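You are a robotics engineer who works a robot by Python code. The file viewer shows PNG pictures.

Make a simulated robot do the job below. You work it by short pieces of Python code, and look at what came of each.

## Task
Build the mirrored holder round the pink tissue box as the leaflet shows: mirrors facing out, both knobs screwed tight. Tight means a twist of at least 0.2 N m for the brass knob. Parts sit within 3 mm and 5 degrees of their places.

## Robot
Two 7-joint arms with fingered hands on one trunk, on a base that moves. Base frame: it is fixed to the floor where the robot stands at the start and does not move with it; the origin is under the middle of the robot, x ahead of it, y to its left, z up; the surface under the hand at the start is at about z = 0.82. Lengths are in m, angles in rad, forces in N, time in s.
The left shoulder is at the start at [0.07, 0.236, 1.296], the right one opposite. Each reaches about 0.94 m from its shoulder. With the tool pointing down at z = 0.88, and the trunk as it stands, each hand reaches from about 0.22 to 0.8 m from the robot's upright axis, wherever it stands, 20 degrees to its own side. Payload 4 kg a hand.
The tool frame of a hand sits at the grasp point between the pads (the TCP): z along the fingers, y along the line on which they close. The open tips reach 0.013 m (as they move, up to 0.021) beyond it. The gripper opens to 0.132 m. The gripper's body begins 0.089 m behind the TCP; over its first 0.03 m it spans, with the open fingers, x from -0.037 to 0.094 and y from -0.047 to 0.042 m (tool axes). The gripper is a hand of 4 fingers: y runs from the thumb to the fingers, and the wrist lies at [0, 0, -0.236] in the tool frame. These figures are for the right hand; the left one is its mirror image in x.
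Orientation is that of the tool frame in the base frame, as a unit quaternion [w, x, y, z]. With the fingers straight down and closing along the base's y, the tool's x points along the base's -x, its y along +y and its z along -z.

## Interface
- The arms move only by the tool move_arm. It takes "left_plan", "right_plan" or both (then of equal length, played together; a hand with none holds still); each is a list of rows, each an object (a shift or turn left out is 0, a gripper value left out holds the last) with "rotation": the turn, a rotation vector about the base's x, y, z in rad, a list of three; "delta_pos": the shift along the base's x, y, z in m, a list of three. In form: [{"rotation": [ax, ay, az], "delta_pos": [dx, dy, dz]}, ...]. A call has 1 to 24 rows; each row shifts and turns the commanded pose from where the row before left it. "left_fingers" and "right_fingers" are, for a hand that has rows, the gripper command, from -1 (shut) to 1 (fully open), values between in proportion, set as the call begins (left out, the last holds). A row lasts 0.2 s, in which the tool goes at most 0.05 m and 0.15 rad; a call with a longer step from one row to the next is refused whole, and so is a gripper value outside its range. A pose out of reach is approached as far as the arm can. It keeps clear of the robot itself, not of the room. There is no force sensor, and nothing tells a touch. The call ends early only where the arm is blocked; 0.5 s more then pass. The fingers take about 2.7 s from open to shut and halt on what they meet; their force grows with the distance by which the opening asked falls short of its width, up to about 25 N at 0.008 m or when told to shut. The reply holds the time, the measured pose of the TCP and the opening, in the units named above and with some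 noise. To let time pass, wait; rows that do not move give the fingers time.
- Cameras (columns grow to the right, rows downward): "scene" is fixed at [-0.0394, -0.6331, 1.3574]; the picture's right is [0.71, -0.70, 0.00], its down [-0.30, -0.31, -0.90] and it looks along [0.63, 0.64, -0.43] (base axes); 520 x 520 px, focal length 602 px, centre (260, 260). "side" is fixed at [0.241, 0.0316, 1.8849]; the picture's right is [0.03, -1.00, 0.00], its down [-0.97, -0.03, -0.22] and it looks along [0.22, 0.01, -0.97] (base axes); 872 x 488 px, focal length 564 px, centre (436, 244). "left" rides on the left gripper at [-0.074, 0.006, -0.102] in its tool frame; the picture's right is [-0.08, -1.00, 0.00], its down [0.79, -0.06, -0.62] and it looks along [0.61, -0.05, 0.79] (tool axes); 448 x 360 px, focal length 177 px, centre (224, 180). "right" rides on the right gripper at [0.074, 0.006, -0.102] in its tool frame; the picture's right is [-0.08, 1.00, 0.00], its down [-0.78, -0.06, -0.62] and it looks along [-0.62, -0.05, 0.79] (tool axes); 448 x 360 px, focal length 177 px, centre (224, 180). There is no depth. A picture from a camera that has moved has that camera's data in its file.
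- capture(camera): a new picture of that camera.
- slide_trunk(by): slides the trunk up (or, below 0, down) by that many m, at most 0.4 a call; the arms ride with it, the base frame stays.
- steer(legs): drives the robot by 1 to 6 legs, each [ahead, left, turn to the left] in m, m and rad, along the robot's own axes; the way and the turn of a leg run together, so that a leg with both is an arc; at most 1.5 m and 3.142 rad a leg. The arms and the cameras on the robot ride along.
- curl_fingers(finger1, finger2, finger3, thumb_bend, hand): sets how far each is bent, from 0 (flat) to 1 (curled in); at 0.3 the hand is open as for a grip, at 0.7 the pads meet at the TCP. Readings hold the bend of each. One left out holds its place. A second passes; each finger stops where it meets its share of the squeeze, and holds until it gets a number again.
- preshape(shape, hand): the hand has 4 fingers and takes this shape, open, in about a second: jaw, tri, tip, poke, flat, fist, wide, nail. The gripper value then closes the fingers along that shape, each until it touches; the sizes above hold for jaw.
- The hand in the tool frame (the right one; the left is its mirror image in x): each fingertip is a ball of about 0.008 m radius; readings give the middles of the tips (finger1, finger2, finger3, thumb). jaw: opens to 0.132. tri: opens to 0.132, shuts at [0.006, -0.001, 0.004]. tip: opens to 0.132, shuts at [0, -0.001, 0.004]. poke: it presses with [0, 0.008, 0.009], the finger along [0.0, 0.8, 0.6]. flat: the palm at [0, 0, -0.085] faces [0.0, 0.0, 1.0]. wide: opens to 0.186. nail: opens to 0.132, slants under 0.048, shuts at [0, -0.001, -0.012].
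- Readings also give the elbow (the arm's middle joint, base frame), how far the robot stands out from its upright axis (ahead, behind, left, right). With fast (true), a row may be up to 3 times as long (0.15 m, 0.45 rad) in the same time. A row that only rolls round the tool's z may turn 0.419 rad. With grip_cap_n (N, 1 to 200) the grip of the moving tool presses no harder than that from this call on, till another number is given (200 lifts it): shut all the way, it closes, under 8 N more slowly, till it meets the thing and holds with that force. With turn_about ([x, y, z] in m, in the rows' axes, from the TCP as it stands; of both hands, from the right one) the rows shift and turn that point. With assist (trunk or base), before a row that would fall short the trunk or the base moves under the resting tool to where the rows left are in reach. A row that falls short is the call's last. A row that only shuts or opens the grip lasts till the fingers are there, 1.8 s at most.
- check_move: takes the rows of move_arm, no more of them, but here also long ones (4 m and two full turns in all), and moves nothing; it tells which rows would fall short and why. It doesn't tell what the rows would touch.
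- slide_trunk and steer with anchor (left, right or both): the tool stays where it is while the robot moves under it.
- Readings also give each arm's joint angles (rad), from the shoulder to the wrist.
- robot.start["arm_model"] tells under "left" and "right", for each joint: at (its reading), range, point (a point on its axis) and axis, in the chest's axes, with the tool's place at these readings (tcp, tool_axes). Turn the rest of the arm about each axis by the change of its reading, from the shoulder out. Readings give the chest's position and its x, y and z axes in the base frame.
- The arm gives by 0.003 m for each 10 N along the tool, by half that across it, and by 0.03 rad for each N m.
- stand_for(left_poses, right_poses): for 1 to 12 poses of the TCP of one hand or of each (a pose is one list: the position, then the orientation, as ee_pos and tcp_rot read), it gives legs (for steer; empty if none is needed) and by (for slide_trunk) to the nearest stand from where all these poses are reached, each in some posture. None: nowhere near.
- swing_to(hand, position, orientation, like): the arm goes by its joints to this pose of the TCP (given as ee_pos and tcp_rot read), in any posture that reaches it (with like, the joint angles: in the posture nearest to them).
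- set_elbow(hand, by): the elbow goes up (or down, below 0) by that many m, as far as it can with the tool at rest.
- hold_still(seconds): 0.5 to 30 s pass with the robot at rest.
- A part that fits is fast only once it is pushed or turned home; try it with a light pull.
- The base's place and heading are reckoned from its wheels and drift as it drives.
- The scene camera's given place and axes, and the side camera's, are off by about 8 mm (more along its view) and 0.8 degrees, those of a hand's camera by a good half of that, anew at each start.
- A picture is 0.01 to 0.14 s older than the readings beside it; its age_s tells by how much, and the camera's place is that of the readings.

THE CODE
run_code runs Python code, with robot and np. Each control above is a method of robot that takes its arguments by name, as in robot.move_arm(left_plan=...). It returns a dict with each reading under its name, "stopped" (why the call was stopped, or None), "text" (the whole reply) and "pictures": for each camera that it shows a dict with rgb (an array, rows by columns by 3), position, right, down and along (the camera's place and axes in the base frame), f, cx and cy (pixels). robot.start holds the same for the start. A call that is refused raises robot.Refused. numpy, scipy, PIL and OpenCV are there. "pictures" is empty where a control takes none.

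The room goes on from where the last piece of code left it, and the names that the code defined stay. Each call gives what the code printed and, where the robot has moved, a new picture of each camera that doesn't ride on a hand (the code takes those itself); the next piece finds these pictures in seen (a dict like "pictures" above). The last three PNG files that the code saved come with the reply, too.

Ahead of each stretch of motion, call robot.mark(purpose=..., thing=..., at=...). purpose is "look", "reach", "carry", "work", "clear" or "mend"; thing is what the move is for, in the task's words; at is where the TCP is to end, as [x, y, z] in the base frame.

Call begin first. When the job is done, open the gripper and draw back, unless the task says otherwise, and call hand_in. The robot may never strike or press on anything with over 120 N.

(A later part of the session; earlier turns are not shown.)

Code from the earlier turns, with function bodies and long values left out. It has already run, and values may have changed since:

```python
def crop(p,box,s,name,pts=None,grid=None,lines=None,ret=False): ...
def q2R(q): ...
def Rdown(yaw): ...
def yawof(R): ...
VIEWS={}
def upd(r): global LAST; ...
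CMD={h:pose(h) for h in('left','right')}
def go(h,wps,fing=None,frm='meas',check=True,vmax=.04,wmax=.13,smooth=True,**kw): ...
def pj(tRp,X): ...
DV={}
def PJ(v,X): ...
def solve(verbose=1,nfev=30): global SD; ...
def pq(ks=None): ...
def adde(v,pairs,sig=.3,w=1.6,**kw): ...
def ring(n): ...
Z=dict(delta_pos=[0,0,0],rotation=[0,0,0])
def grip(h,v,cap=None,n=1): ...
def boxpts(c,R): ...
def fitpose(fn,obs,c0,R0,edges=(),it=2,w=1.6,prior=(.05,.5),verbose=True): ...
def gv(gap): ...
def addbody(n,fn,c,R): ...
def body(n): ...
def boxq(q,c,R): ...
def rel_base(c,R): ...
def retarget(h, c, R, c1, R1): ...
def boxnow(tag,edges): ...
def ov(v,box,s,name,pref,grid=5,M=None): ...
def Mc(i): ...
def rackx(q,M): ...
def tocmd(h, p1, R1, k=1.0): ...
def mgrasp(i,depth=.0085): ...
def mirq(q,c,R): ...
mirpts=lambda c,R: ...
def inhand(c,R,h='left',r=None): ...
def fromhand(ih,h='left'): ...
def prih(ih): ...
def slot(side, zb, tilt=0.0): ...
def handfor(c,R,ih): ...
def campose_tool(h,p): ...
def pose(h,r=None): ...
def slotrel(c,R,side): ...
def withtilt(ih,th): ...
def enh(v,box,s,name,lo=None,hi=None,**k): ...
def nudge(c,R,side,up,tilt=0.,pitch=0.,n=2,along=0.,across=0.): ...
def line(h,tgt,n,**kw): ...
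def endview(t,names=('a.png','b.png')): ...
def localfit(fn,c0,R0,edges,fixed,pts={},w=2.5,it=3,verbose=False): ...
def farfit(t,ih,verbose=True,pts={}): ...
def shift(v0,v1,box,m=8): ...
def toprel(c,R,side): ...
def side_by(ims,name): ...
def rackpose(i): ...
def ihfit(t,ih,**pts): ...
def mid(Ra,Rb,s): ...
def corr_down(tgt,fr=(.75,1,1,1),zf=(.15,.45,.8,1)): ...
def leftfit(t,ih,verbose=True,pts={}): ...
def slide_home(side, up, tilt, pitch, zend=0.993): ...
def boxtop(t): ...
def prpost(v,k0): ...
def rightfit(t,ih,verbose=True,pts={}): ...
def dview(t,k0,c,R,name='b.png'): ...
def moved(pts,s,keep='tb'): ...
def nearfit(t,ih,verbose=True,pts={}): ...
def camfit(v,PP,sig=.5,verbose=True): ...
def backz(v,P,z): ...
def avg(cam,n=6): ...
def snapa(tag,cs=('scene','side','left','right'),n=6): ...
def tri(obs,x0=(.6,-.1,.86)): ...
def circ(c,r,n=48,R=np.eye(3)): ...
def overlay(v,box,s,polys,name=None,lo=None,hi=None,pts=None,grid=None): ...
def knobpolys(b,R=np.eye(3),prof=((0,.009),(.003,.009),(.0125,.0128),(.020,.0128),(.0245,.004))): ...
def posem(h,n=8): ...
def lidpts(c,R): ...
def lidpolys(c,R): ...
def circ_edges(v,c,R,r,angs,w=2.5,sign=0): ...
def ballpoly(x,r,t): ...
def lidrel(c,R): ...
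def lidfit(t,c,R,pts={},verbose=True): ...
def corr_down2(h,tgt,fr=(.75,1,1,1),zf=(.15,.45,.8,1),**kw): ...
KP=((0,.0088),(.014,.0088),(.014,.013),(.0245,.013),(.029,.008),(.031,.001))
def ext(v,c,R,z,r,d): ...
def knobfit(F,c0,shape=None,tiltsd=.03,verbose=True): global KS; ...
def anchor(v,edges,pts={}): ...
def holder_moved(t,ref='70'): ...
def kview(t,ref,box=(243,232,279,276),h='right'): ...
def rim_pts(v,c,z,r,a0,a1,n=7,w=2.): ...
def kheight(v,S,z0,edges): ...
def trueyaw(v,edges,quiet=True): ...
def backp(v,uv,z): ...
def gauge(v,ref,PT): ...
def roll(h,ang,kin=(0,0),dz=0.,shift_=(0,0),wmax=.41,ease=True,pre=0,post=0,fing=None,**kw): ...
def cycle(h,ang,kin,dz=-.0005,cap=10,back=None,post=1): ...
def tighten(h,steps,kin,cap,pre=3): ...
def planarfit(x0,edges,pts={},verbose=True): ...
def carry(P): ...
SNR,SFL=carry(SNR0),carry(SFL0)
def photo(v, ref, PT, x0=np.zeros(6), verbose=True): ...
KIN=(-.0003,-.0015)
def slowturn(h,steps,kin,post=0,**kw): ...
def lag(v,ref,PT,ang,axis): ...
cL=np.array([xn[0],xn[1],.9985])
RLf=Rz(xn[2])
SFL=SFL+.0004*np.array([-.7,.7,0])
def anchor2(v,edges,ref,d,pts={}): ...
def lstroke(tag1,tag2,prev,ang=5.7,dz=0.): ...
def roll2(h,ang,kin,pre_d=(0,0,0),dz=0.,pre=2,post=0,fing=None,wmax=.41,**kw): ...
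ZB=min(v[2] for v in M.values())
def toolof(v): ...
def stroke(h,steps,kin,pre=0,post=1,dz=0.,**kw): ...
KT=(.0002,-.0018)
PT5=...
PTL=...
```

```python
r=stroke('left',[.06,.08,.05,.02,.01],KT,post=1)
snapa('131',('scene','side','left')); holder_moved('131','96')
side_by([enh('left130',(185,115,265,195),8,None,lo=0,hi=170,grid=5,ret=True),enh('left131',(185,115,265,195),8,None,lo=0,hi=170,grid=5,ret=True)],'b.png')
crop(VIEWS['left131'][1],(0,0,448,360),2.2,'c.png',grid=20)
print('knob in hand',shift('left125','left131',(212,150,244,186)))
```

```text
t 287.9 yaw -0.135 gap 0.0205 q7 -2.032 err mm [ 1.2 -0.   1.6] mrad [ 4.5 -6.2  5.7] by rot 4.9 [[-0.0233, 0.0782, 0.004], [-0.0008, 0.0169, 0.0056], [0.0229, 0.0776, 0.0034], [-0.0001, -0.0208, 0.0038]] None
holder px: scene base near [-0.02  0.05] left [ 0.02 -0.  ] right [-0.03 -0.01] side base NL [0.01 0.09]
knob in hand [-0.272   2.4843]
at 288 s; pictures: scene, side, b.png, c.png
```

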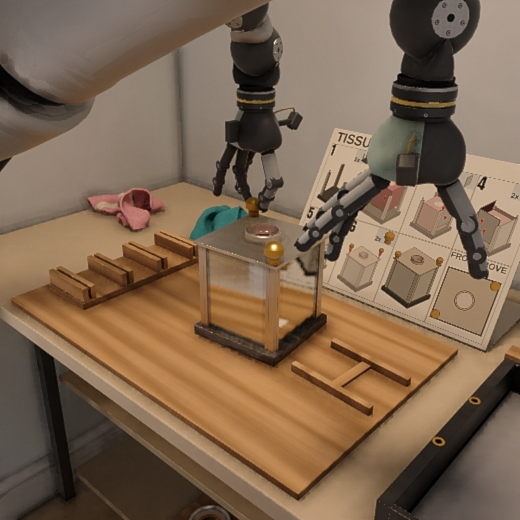

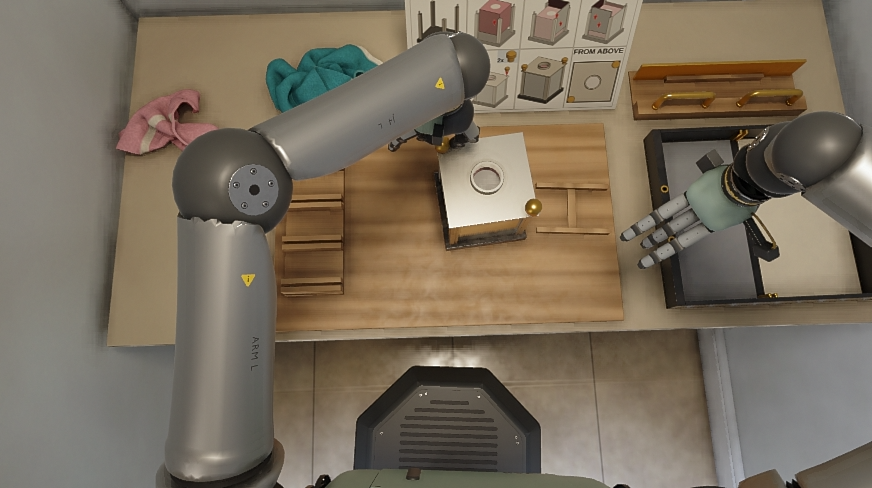

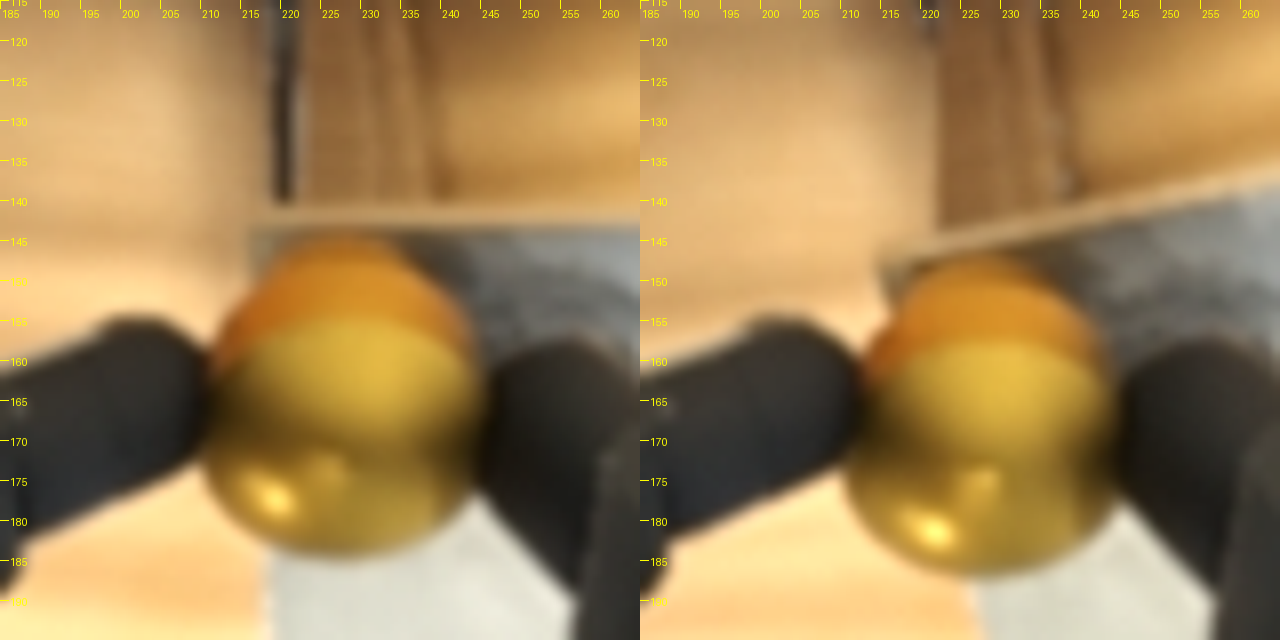

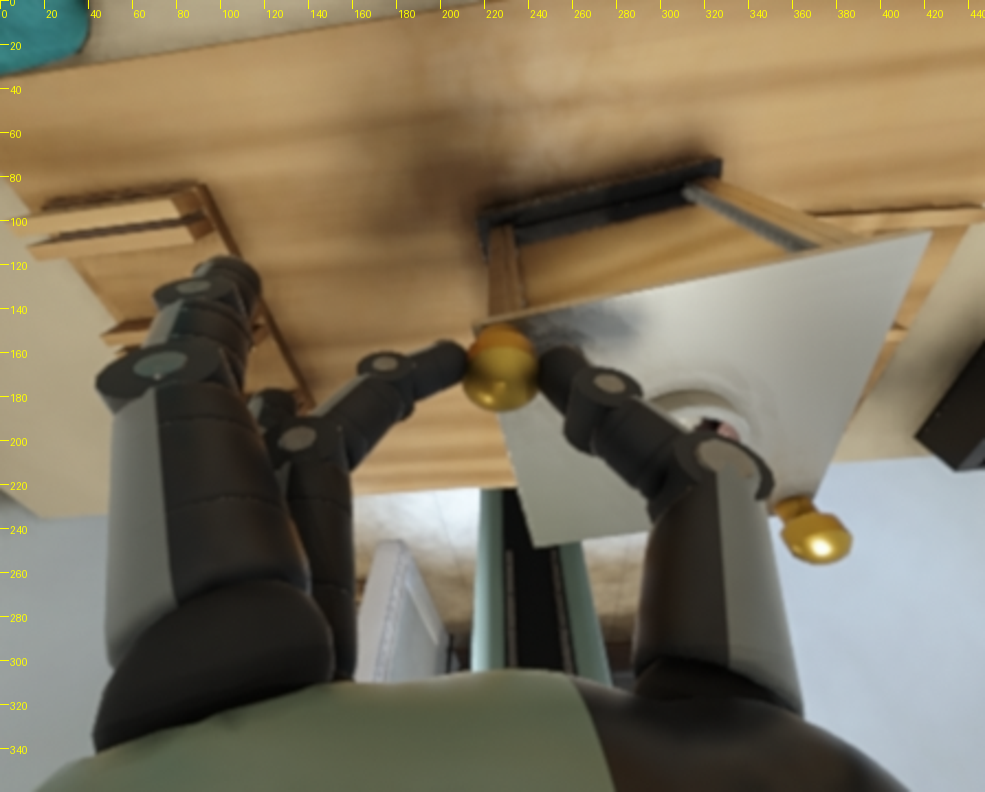

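```python
r=upd(robot.move_arm(left_plan=[Z,Z],left_fingers=gv(.036))); print(r['clock'],r['left_finger_gap'],r['left_joint angles'])
snapa('132',('scene','side','left')); holder_moved('132','96')
p,R=pose('left','132'); print('reading',1e3*(yawof(R)+.135),1e3*(yawof(q2R(r['left_tcp_rot']))+.135))
PT6=[((5,78,75,122),ZB+.012),((2,2,60,40),.83),((215,68,332,112),.85),((345,85,445,125),.9),((350,222,392,260),1.015),((405,150,446,218),.86),((165,215,290,300),.2)]
x=photo('left132','left131',PT6)
for k in range(len(PT6)): photo('left132','left131',PT6[:k]+PT6[k+1:])
side_by([enh('left131',(185,115,265,195),8,None,lo=0,hi=170,grid=5,ret=True),enh('left132',(185,115,265,195),8,None,lo=0,hi=170,grid=5,ret=True)],'b.png')
```

```text
290.2 0.0361 [2.002, 0.037, -2.25, 1.265, -1.054, 0.597, -2.037]
holder px: scene base near [-0.04  0.07] left [-0.02  0.02] right [-0.03  0.  ] side base NL [0.07 0.11]
reading 0.3928691935546902 2.9272585770054036
left132 vs left131 cam shift mm [-2.15  0.4   0.16] turn mrad [ 1.6  4.1 -7. ] rms 0.16
left132 vs left131 cam shift mm [-2.    0.49  0.08] turn mrad [ 1.1  4.2 -7.5] rms 0.165
left132 vs left131 cam shift mm [-2.11  0.48  0.03] turn mrad [ 1.4  4.4 -6.9] rms 0.162
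left132 vs left131 cam shift mm [-2.08  0.52  0.15] turn mrad [ 1.6  4.3 -7. ] rms 0.172
left132 vs left131 cam shift mm [-2.22  0.25  0.12] turn mrad [ 1.8  3.9 -7.2] rms 0.126
left132 vs left131 cam shift mm [-2.06 -0.09  0.27] turn mrad [ 2.4  4.4 -7.1] rms 0.137
left132 vs left131 cam shift mm [-2.11  0.46  0.17] turn mrad [ 1.4  4.2 -7. ] rms 0.166
left132 vs left131 cam shift mm [-2.67  0.37  0.31] turn mrad [ 1.3  2.  -6.8] rms 0.187
at 290 s; pictures: scene, side, b.png
```

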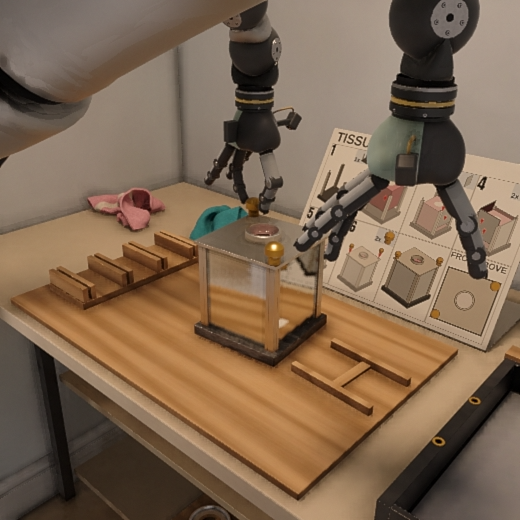

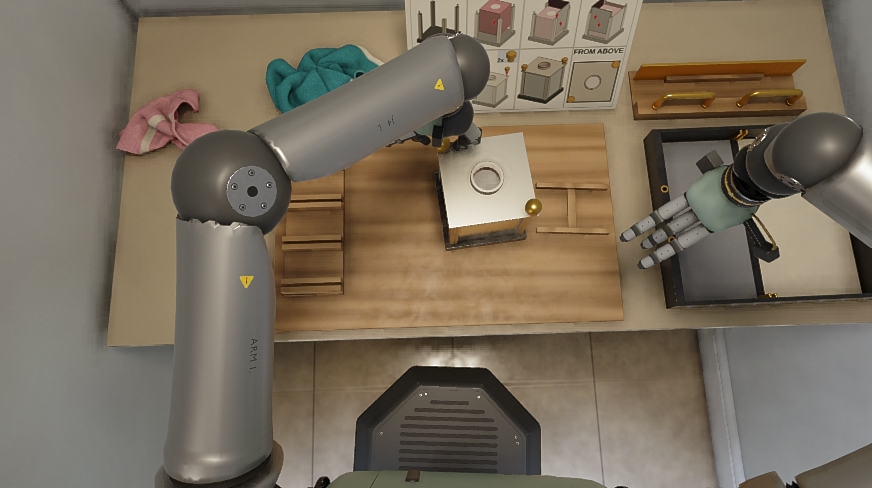

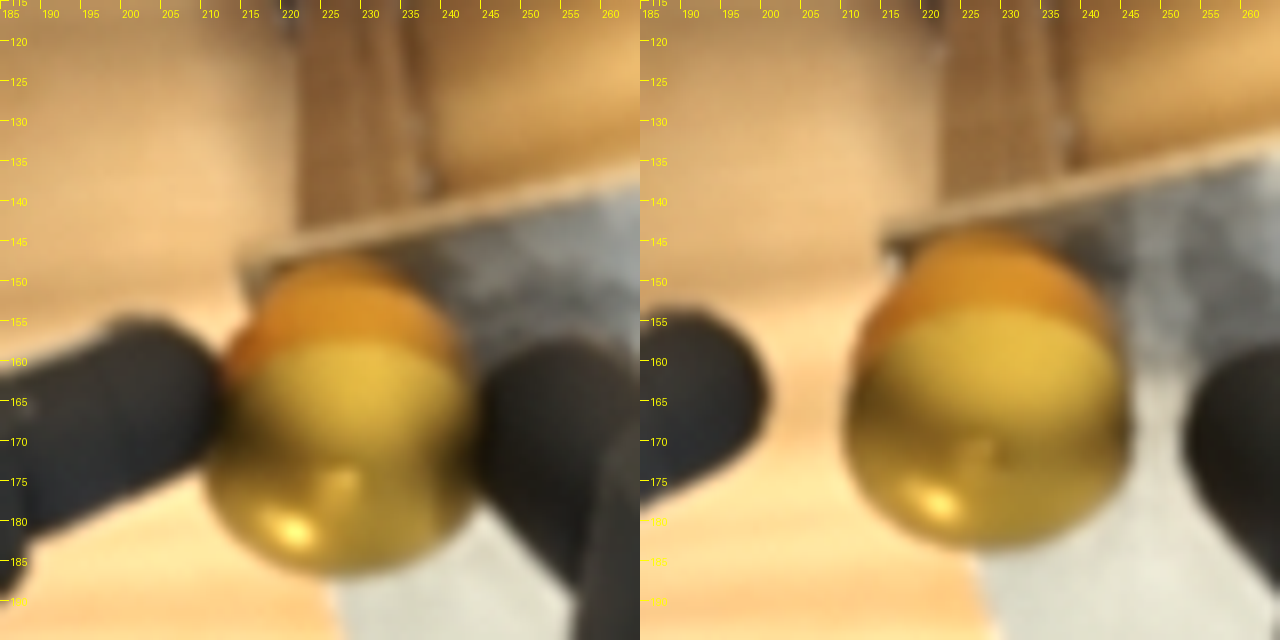

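```python
print('123 reading',1e3*(yawof(pose('left','123')[1])-.5),1e3*(yawof(q2R(VIEWS['left123'][2]['left_tcp_rot']))-.5))
r=upd(robot.move_arm(left_plan=[Z]*3,left_fingers=gv(.014),grip_cap_n=28)); print(r['clock'],r['left_finger_gap'],r['left_fingertips'])
snapa('133',('scene','side','left')); holder_moved('133','96')
print('knob in hand',shift('left132','left133',(214,150,242,186)))
photo('left133','left132',PT6)
side_by([enh('left132',(185,115,265,195),8,None,lo=0,hi=170,grid=5,ret=True),enh('left133',(185,115,265,195),8,None,lo=0,hi=170,grid=5,ret=True)],'b.png')
```

```text
123 reading 3.8227458651123314 3.5465348798352503
292.3 0.0221 [[-0.0235, 0.0804, 0.0027], [0.0003, 0.0174, 0.0054], [0.0226, 0.0792, 0.0025], [0.0001, -0.0208, 0.0029]]
holder px: scene base near [-0.04  0.08] left [-0.03 -0.  ] right [-0.03 -0.01] side base NL [0.06 0.09]
knob in hand [-0.1244  1.0322]
left133 vs left132 cam shift mm [-0.52 -0.37 -1.39] turn mrad [ 1.6 -1.2  0.1] rms 0.138
at 292 s; pictures: scene, side, b.png
```

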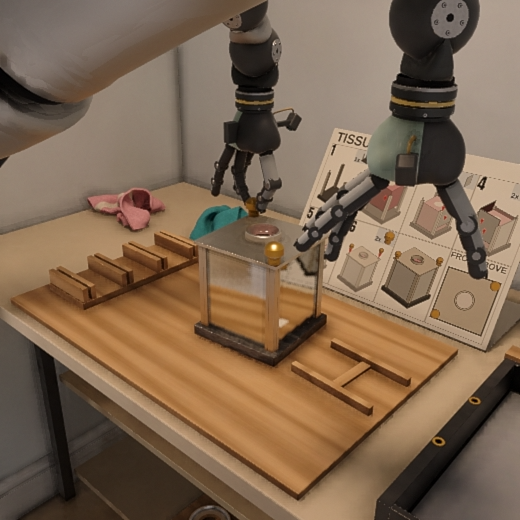

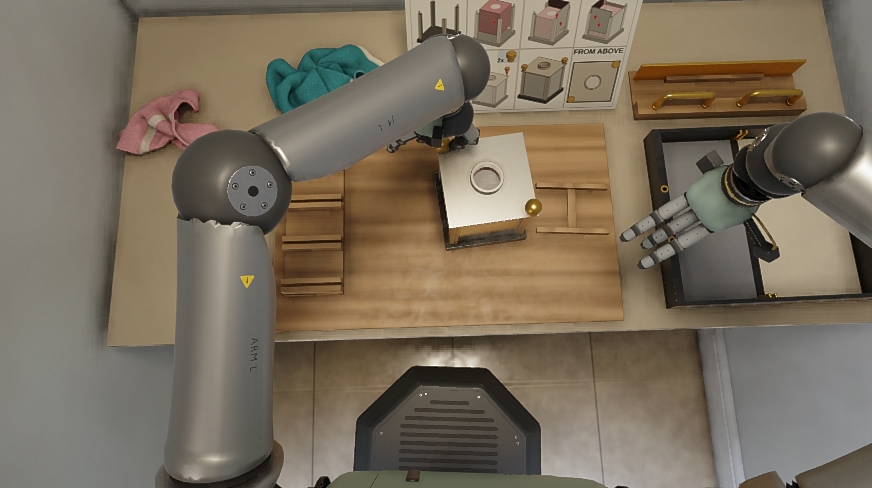

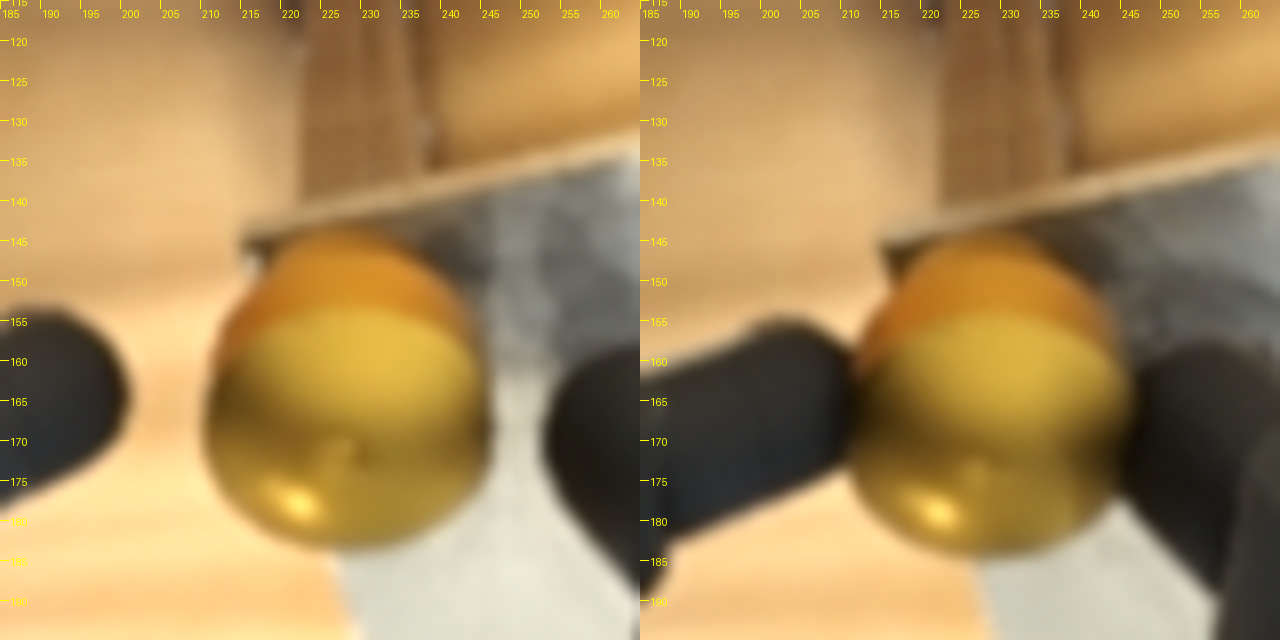

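```python
r=stroke('left',[.045,.05,.03,.015],KT,post=2)
snapa('134',('scene','side','left')); holder_moved('134','96')
print('knob in hand',shift('left133','left134',(214,150,242,186)))
PT7=[((15,78,75,122),ZB+.012),((2,2,60,40),.83),((215,68,332,112),.85),((345,85,445,125),.9),((350,222,392,260),1.015),((412,160,446,218),.86),((165,215,290,300),.2)]
x=lag('left134','left133',PT7[:4]+PT7[5:],-.14,SFL[:2])
side_by([enh('left133',(185,115,265,195),8,None,lo=0,hi=170,grid=5,ret=True),enh('left134',(185,115,265,195),8,None,lo=0,hi=170,grid=5,ret=True)],'b.png')
crop(VIEWS['left134'][1],(0,0,448,360),2.2,'c.png',grid=20)
```

```text
t 293.6 yaw -0.275 gap 0.0221 q7 -2.166 err mm [-1.9  0.2  0.2] mrad [ 1.4 -4.3  8.1] by rot 10.2 [[-0.0231, 0.0789, 0.0027], [0.0003, 0.0174, 0.0054], [0.0233, 0.0775, 0.0041], [0.0001, -0.0208, 0.0029]] None
holder px: scene base near [-0.05  0.05] left [-0.03 -0.01] right [-0.03  0.  ] side base NL [0.01 0.09]
knob in hand [0.0846 0.1807]
left134 lag mrad 13.2 tilt [-21.2  -2.1] axis shift mm [1.35 2.91 4.01]
at 294 s; pictures: scene, side, b.png, c.png
```

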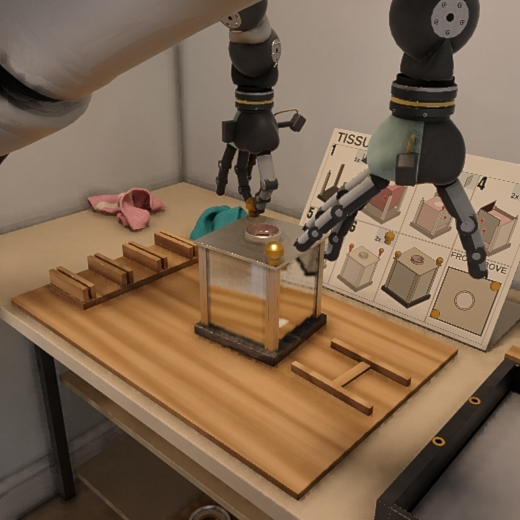

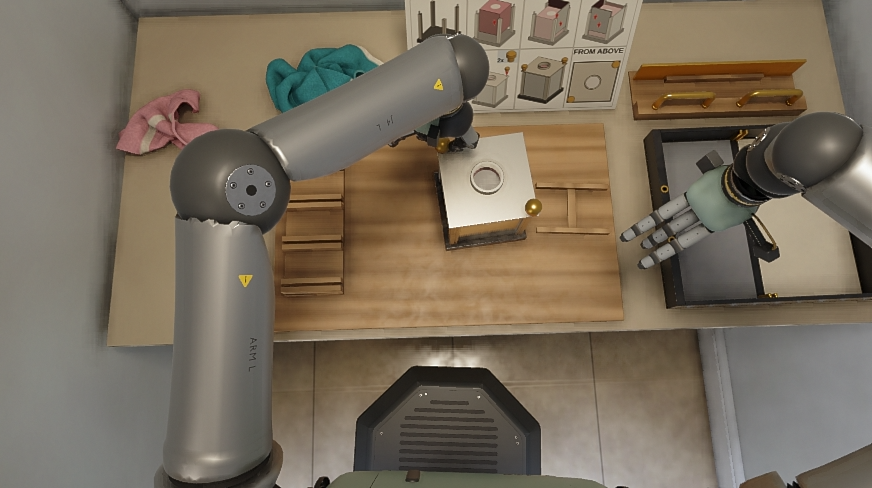

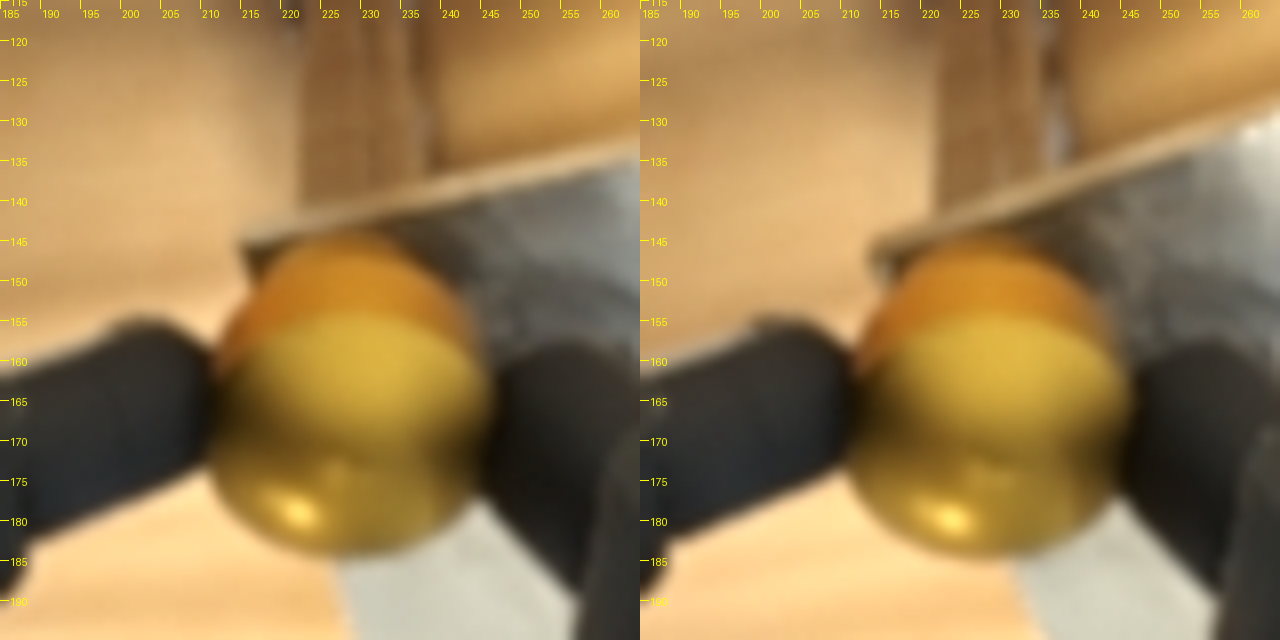

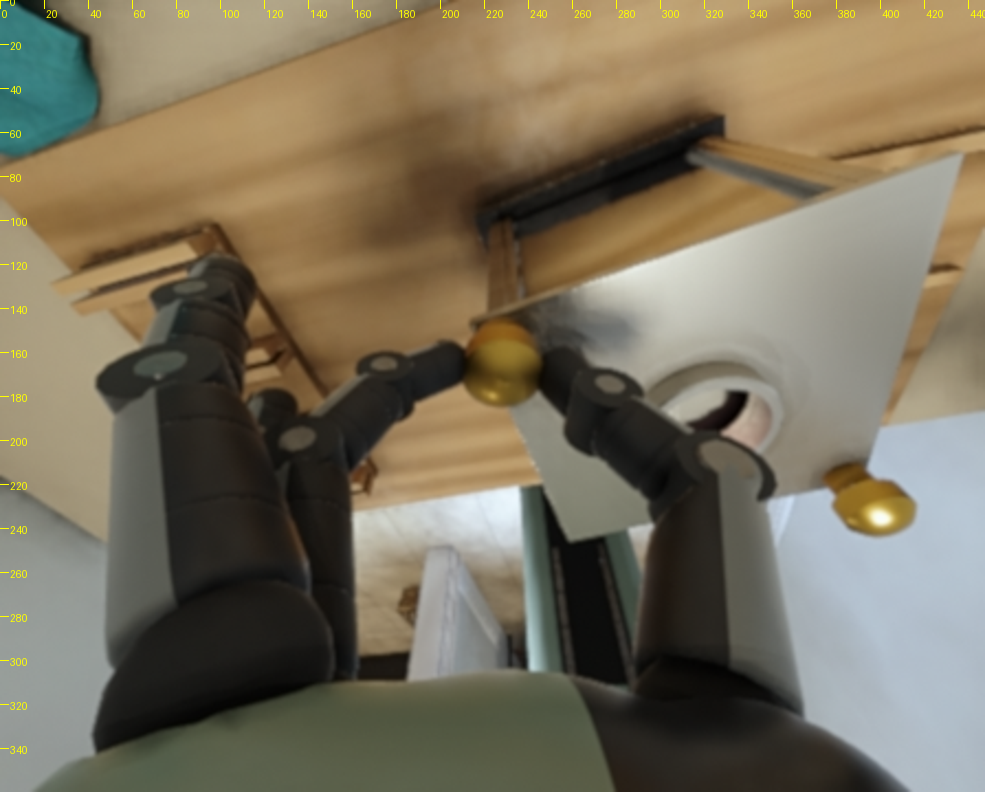

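```python
r=stroke('left',[.04,.035,.015],KT,post=2)
snapa('135',('scene','side','left')); holder_moved('135','96')
print('knob in hand',shift('left133','left135',(214,150,242,186)))
PT8=[((2,2,70,75),.83),((215,50,332,110),.85),((385,55,445,100),.95),((378,205,420,246),1.015),((300,160,360,192),1.005),((172,235,235,300),.2)]
x=lag('left135','left134',PT8[:5],-.09,SFL[:2])
side_by([enh('left134',(185,115,265,195),8,None,lo=0,hi=170,grid=5,ret=True),enh('left135',(185,115,265,195),8,None,lo=0,hi=170,grid=5,ret=True)],'b.png')
crop(VIEWS['left135'][1],(0,0,448,360),2.2,'c.png',grid=20)
```

```text
t 294.7 yaw -0.365 gap 0.0221 q7 -2.243 err mm [-1.8 -0.2  2.9] mrad [ 7.1 -2.  13. ] by rot 13.0 [[-0.0231, 0.0789, 0.0027], [0.0003, 0.0174, 0.0054], [0.0233, 0.0775, 0.0041], [0.0001, -0.0208, 0.0029]] None
holder px: scene base near [-0.04  0.07] left [-0.01  0.01] right [-0.02  0.01] side base NL [-0.04  0.08]
knob in hand [0.0624 0.3715]
left135 lag mrad 3.6 tilt [4.6 3.4] axis shift mm [0.38 0.46 0.1 ]
at 295 s; pictures: scene, side, b.png, c.png
```

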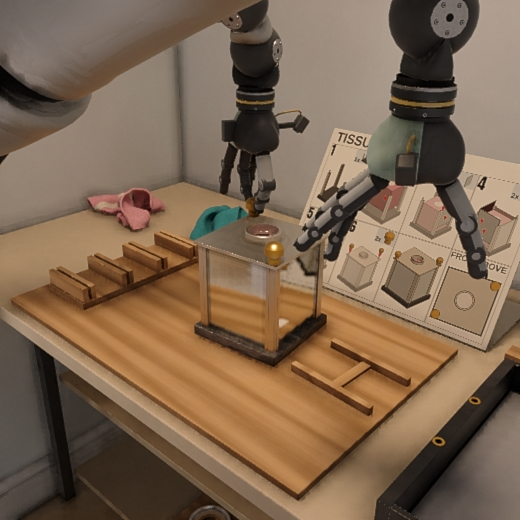

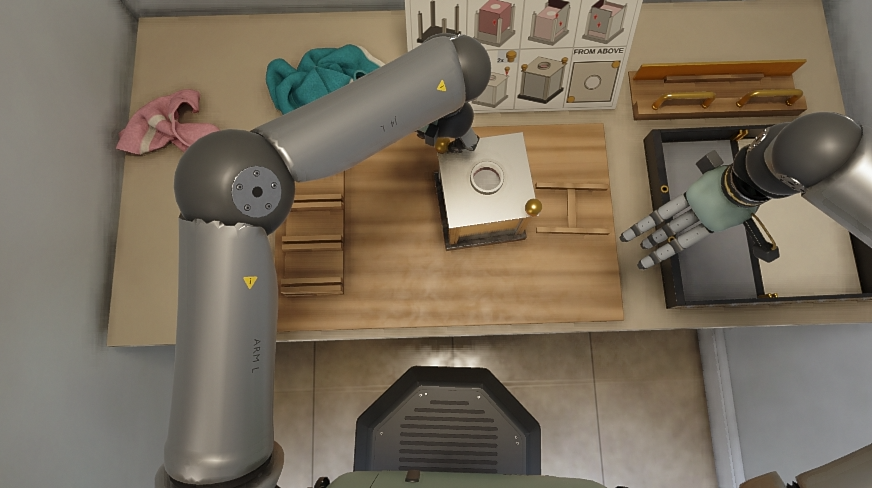

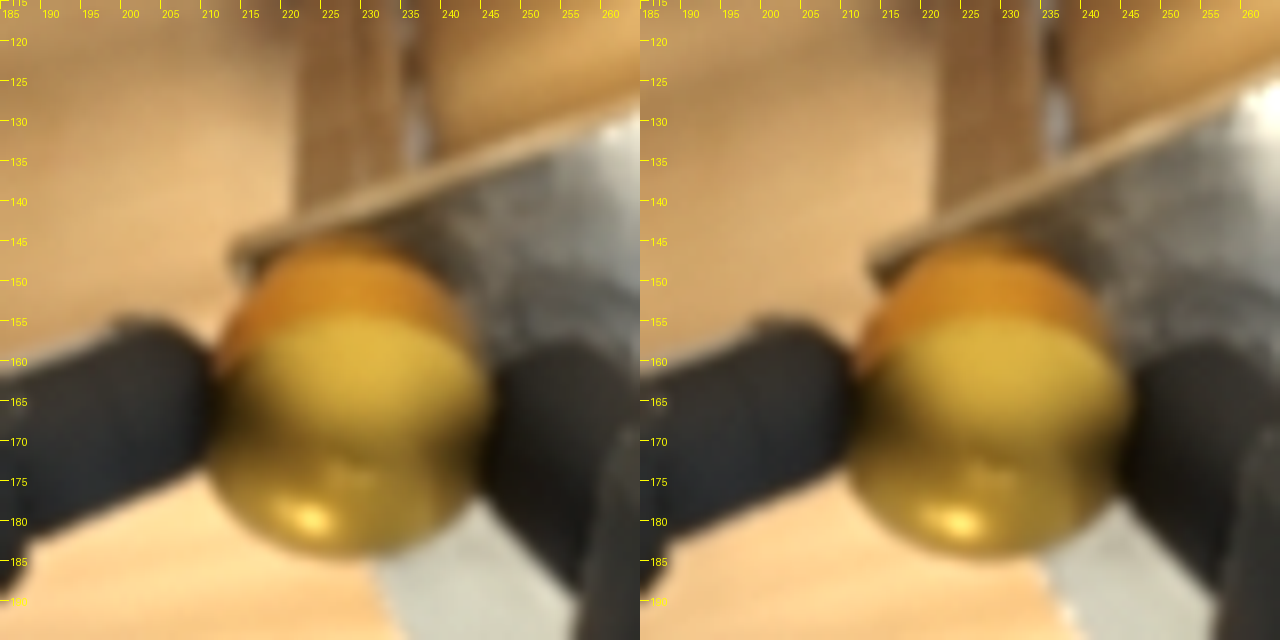

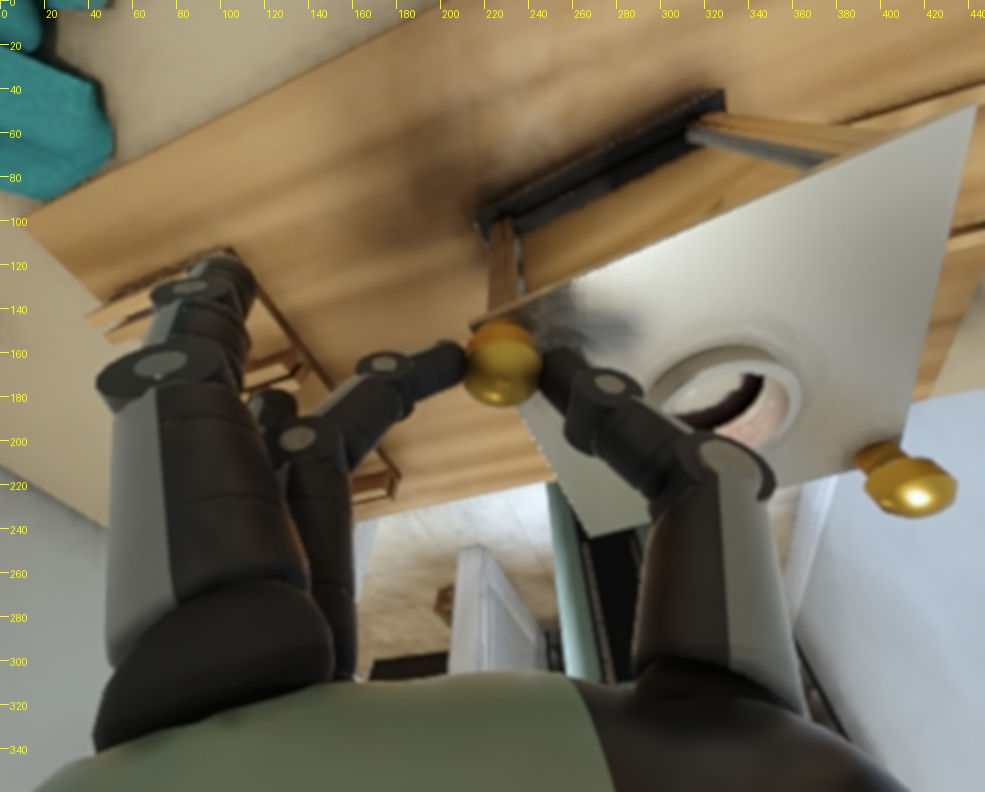

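```python
robot.mark(purpose='clear',thing='second brass knob',at=[.62,.2,1.09])
r=upd(robot.move_arm(left_plan=[Z,Z],left_fingers=gv(.045))); print(r['clock'],r['left_finger_gap'],r['left_joint angles'])
snapa('136',('scene','side','left')); holder_moved('136','96')
p,R=pose('left','136'); print('reading',1e3*(yawof(R)+.365),1e3*(yawof(q2R(r['left_tcp_rot']))+.365))
PT8=[((2,2,70,100),.83),((215,38,332,110),.85),((385,40,446,100),.95),((385,197,440,240),1.015),((318,153,368,190),1.005),((175,240,240,300),.2)]
x=photo('left136','left135',PT8)
for k in range(len(PT8)): photo('left136','left135',PT8[:k]+PT8[k+1:])
side_by([enh('left135',(185,115,265,195),8,None,lo=0,hi=170,grid=5,ret=True),enh('left136',(185,115,265,195),8,None,lo=0,hi=170,grid=5,ret=True)],'b.png')
side_by([crop(VIEWS['right'+t][1],(170,100,280,210),3.6,None,ret=True) for t in ('85','88','92','94')],'a.png')
```

```text
296.9 0.0464 [2.007, 0.024, -2.272, 1.262, -1.031, 0.611, -2.251]
holder px: scene base near [-0.03  0.08] left [-0.02  0.01] right [-0.03  0.01] side base NL [-0.05  0.09]
reading 2.700454161146837 3.1386404648398036
left136 vs left135 cam shift mm [ 0.27 -0.59  0.89] turn mrad [-2.2 -1.  -8. ] rms 0.064
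left136 vs left135 cam shift mm [ 0.42 -0.55  0.68] turn mrad [-3.2 -0.5 -8.5] rms 0.059
left136 vs left135 cam shift mm [ 0.26 -0.59  0.89] turn mrad [-2.2 -1.1 -8. ] rms 0.074
left136 vs left135 cam shift mm [ 0.27 -0.62  0.83] turn mrad [-1.9 -0.9 -8. ] rms 0.063
left136 vs left135 cam shift mm [ 0.36 -0.44  0.97] turn mrad [-2.6 -0.8 -8. ] rms 0.066
left136 vs left135 cam shift mm [ 0.23 -0.65  0.95] turn mrad [-2.1 -1.1 -7.9] rms 0.062
left136 vs left135 cam shift mm [ 0.21 -0.53  0.91] turn mrad [-2.4 -1.3 -7.8] rms 0.059
at 297 s; pictures: scene, side, b.png, a.png
```

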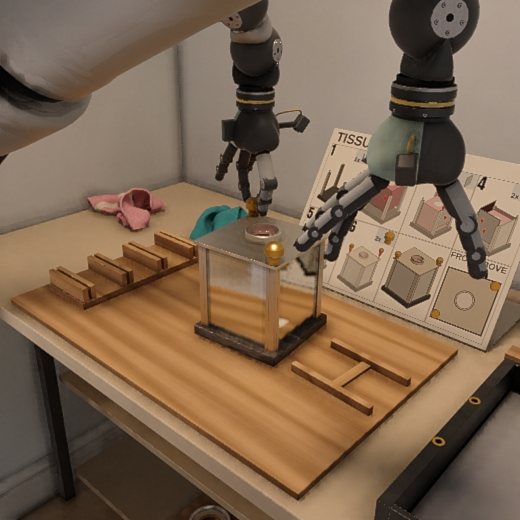

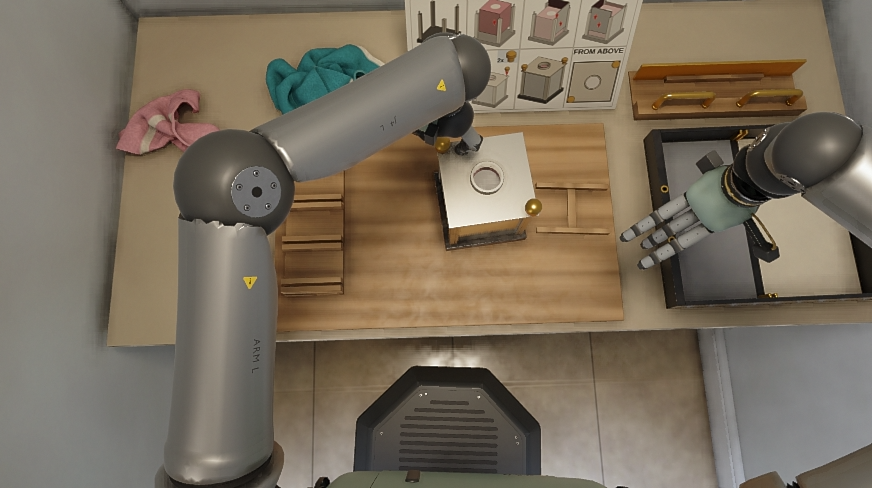

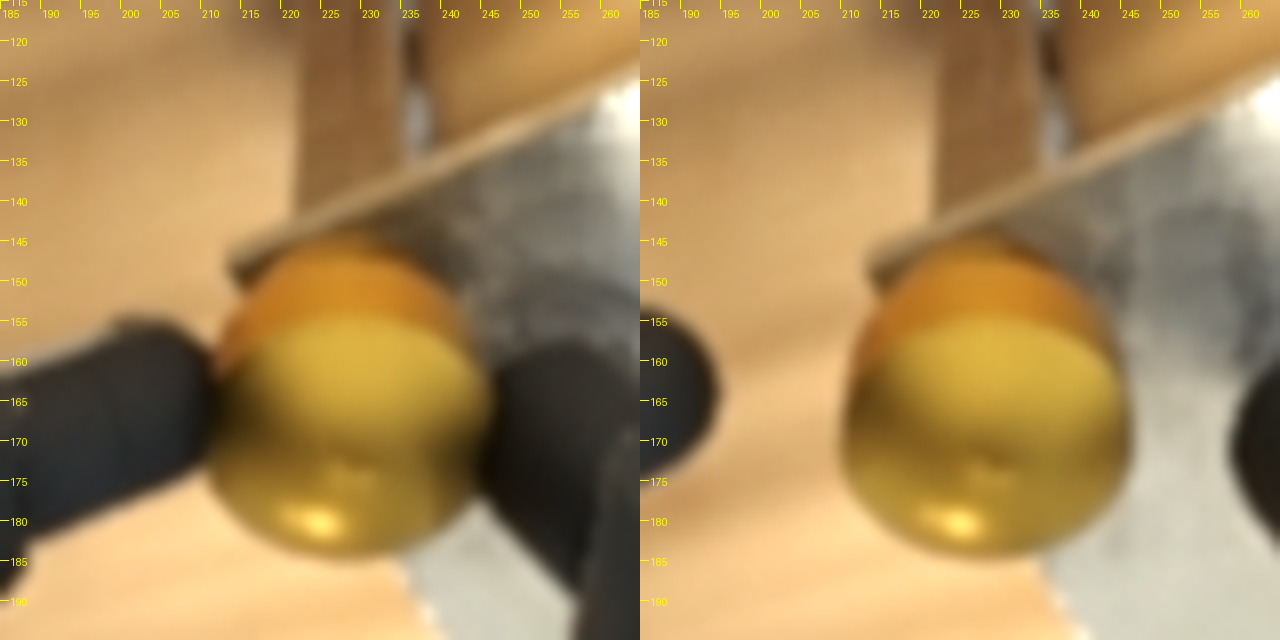

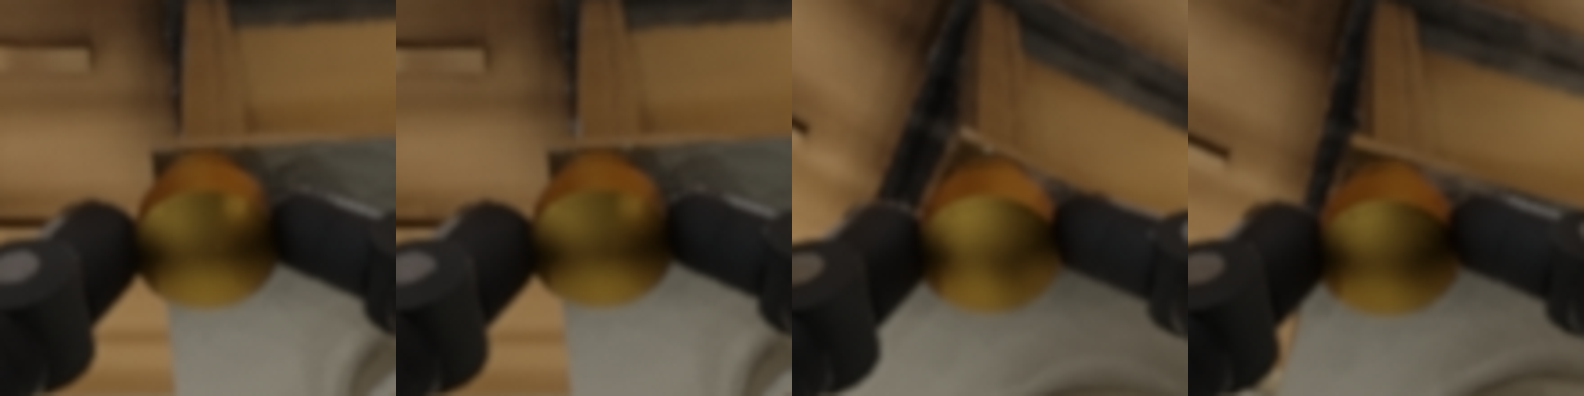

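```python
p0,R0=CMD['left']; tg=np.array([.56,.24,1.10])
robot.mark(purpose='clear',thing='second brass knob',at=tg.tolist())
r=go('left',[(p0+[0,.002,.045],R0),([.605,.10,1.095],Rdown(-.25)),(tg,Rdown(0.))],fing=1,frm='cmd')
snapa('137',('scene','side','right')); holder_moved('137','96')
print(VIEWS['right94'][1].get('age_s'),[ (t,VIEWS['right'+t][2]['right_joint angles']) for t in ('92','93','94','95')])
crop(VIEWS['scene137'][1],(170,170,350,380),5,'a.png',grid=10)
for t in ('91','92','94','95'):
    v='right'+t
    print(t,v in DV, pose('right',t)[0].round(4), VIEWS[v][2]['right_fingertips'])
crop(VIEWS['right95'][1],(0,0,448,360),2.2,'b.png',grid=20)
```

```text
8 rows; err mm [-2.3976 -0.5521  2.337 ] mrad [-0.6701 -4.9934 -1.5868]
left [0.5576 0.2394 1.1023] yaw -0.0016 z [ 0.005  -0.0007 -1.    ] gap 0.1316 q [2.283, 0.572, -2.292, 1.712, -1.197, 0.529, -2.117] t 299.0 stopped None
holder px: scene base near [-0.04  0.07] left [-0.08  0.04] right [-0.03  0.01] side base NL [-0.01  0.1 ]
0.108 [('92', [2.004, 0.421, -2.032, 1.834, -1.206, 0.307, 0.679]), ('93', [1.997, 0.422, -2.021, 1.833, -1.216, 0.304, 0.75]), ('94', [2.0, 0.422, -2.032, 1.834, -1.204, 0.305, 0.831]), ('95', [2.002, 0.424, -2.03, 1.836, -1.204, 0.305, 0.838])]
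91 False [ 0.5125 -0.114   1.0201] [[0.0235, 0.1011, -0.0115], [-0.0004, 0.031, 0.0053], [-0.0235, 0.1017, -0.0121], [-0.0004, -0.033, 0.0027]]
92 False [ 0.5115 -0.1122  1.0209] [[0.0235, 0.0926, -0.0036], [0.0, 0.017, 0.0042], [-0.0235, 0.0954, -0.0075], [-0.0001, -0.021, 0.0027]]
94 False [ 0.5107 -0.1112  1.0211] [[0.0234, 0.0778, 0.0037], [0.0, 0.017, 0.0042], [-0.0226, 0.0774, 0.0027], [-0.0001, -0.021, 0.0027]]
95 False [ 0.5111 -0.111   1.0207] [[0.0225, 0.1014, -0.0106], [-0.0004, 0.0283, 0.0045], [-0.0232, 0.1008, -0.0091], [-0.0002, -0.0295, 0.0034]]
at 299 s; pictures: scene, side, a.png, b.png
```

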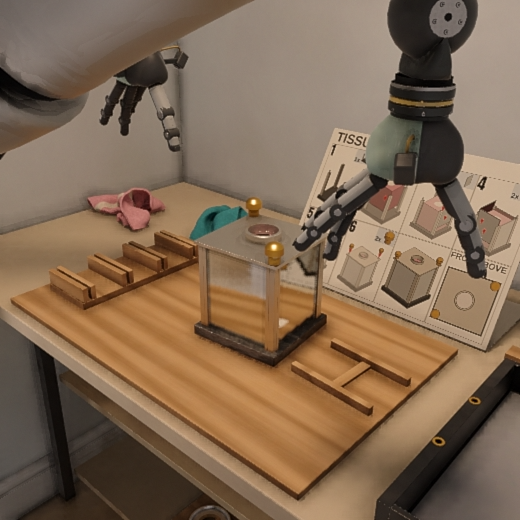

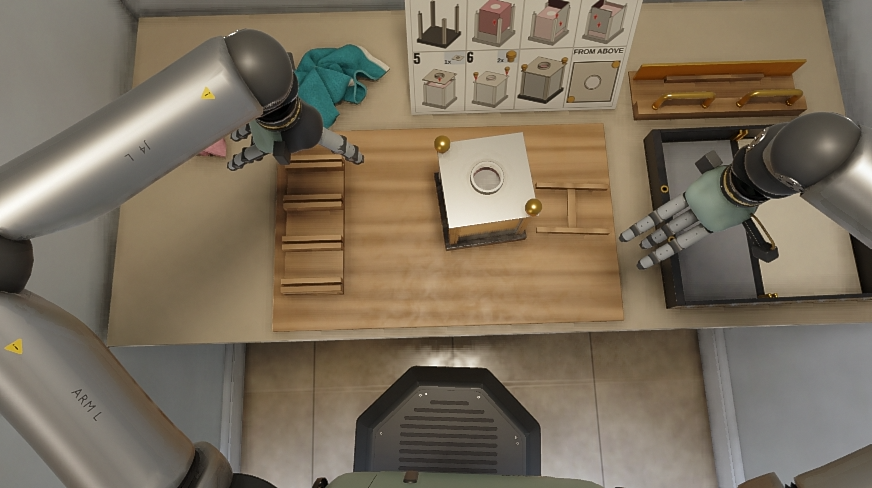

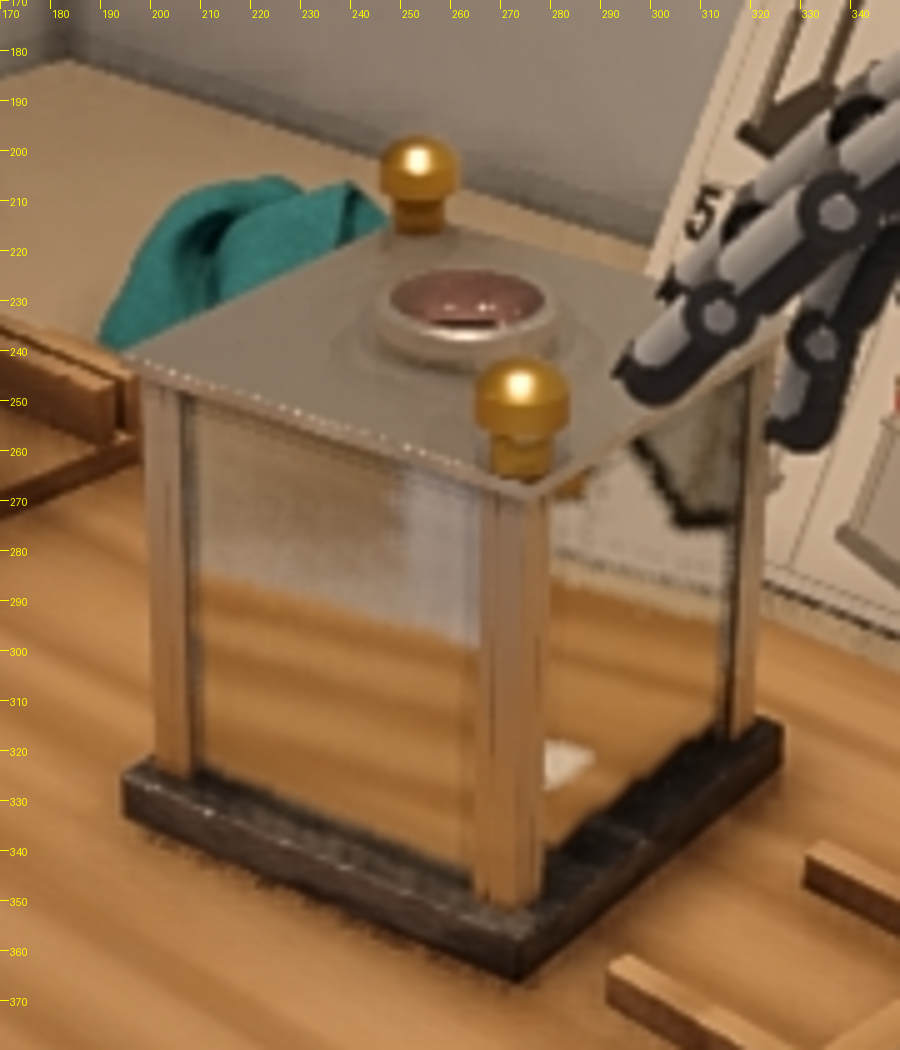

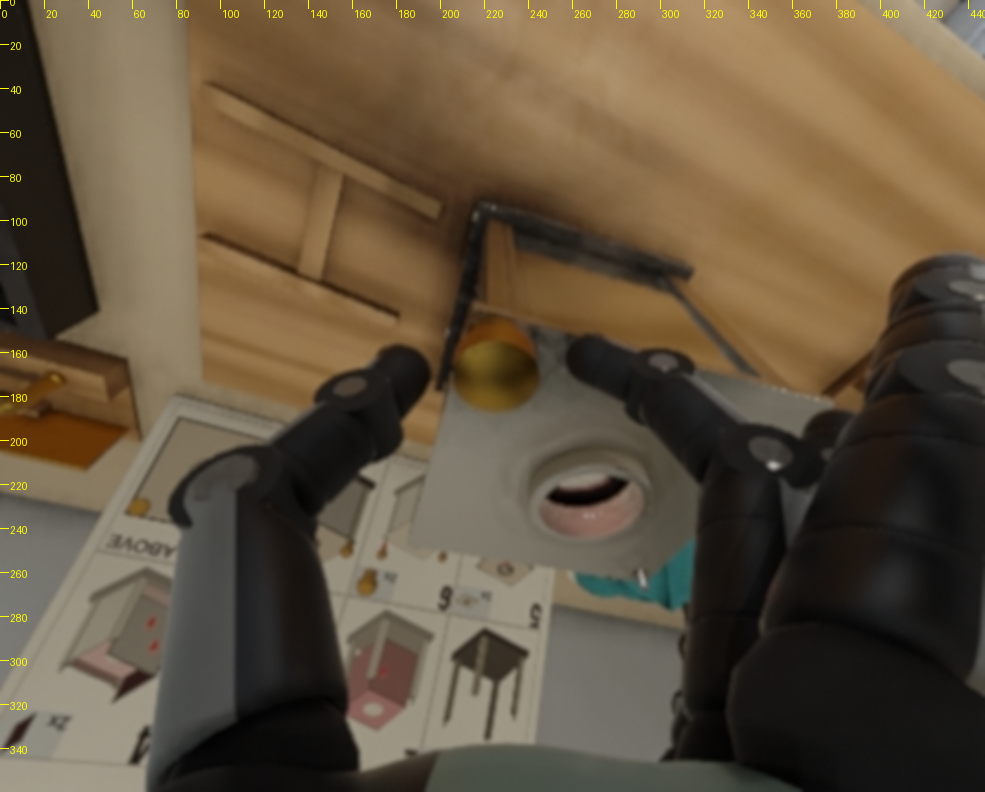

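```python
for t in ('91','95'):
    v='right'+t
    anchor(v,['LtNR LtFR .5 .95','LtFR LtFL .05 .6','LtNR LtNL .2 .35','LtNR LtNL .6 .9'])
    p,R=toolof(v); print(t,p,'reading',pose('right',t)[0],'knob in tool',(1e3*R.T@(np.array([SNR[0],SNR[1],.9985])-p)).round(2))
side_by([overlay('right'+t,(185,120,265,200),8,lidpolys(cL,RLf)+knobpolys([SNR[0],SNR[1],.9985],prof=KP)[:4],None,lo=0,hi=150,grid=5) for t in ('91','95')],'a.png')
overlay('right95',(150,100,400,300),4,lidpolys(cL,RLf),'b.png')
side_by([enh('right'+t,(185,120,265,200),6,None,lo=0,hi=150,grid=5,ret=True) for t in ('92','93','94')],'c.png')
print([shift('right92','right'+t,(210,150,240,190)) for t in ('93','94','95')], KIN)
```

```text
right91 dv [-0.0003 -0.0013  0.0013  0.0005 -0.0013 -0.0019] [ 0.6  0.3 -0.1 -0.5 -0.7 -0.1 -0.4  0.3 -0.1 -0.   0.1]
91 [ 0.5122 -0.1152  1.0214] reading [ 0.5125 -0.114   1.0201] knob in tool [-3.34  1.41 22.86]
right95 dv [-0.0002 -0.0026  0.0008  0.0005 -0.0013 -0.0013] [ 0.2 -0.1 -0.  -0.3 -0.2 -0.2  0.6 -1.   0.6  0.6 -0.4 -0.2]
95 [ 0.5108 -0.1136  1.0215] reading [ 0.5111 -0.111   1.0207] knob in tool [-3.35 -0.19 22.99]
[array([0.4837, 0.3266]), array([0.657 , 0.5514]), array([-0.3764,  0.1237])] (-0.0003, -0.0015)
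at 299 s; pictures: a.png, b.png, c.png
```

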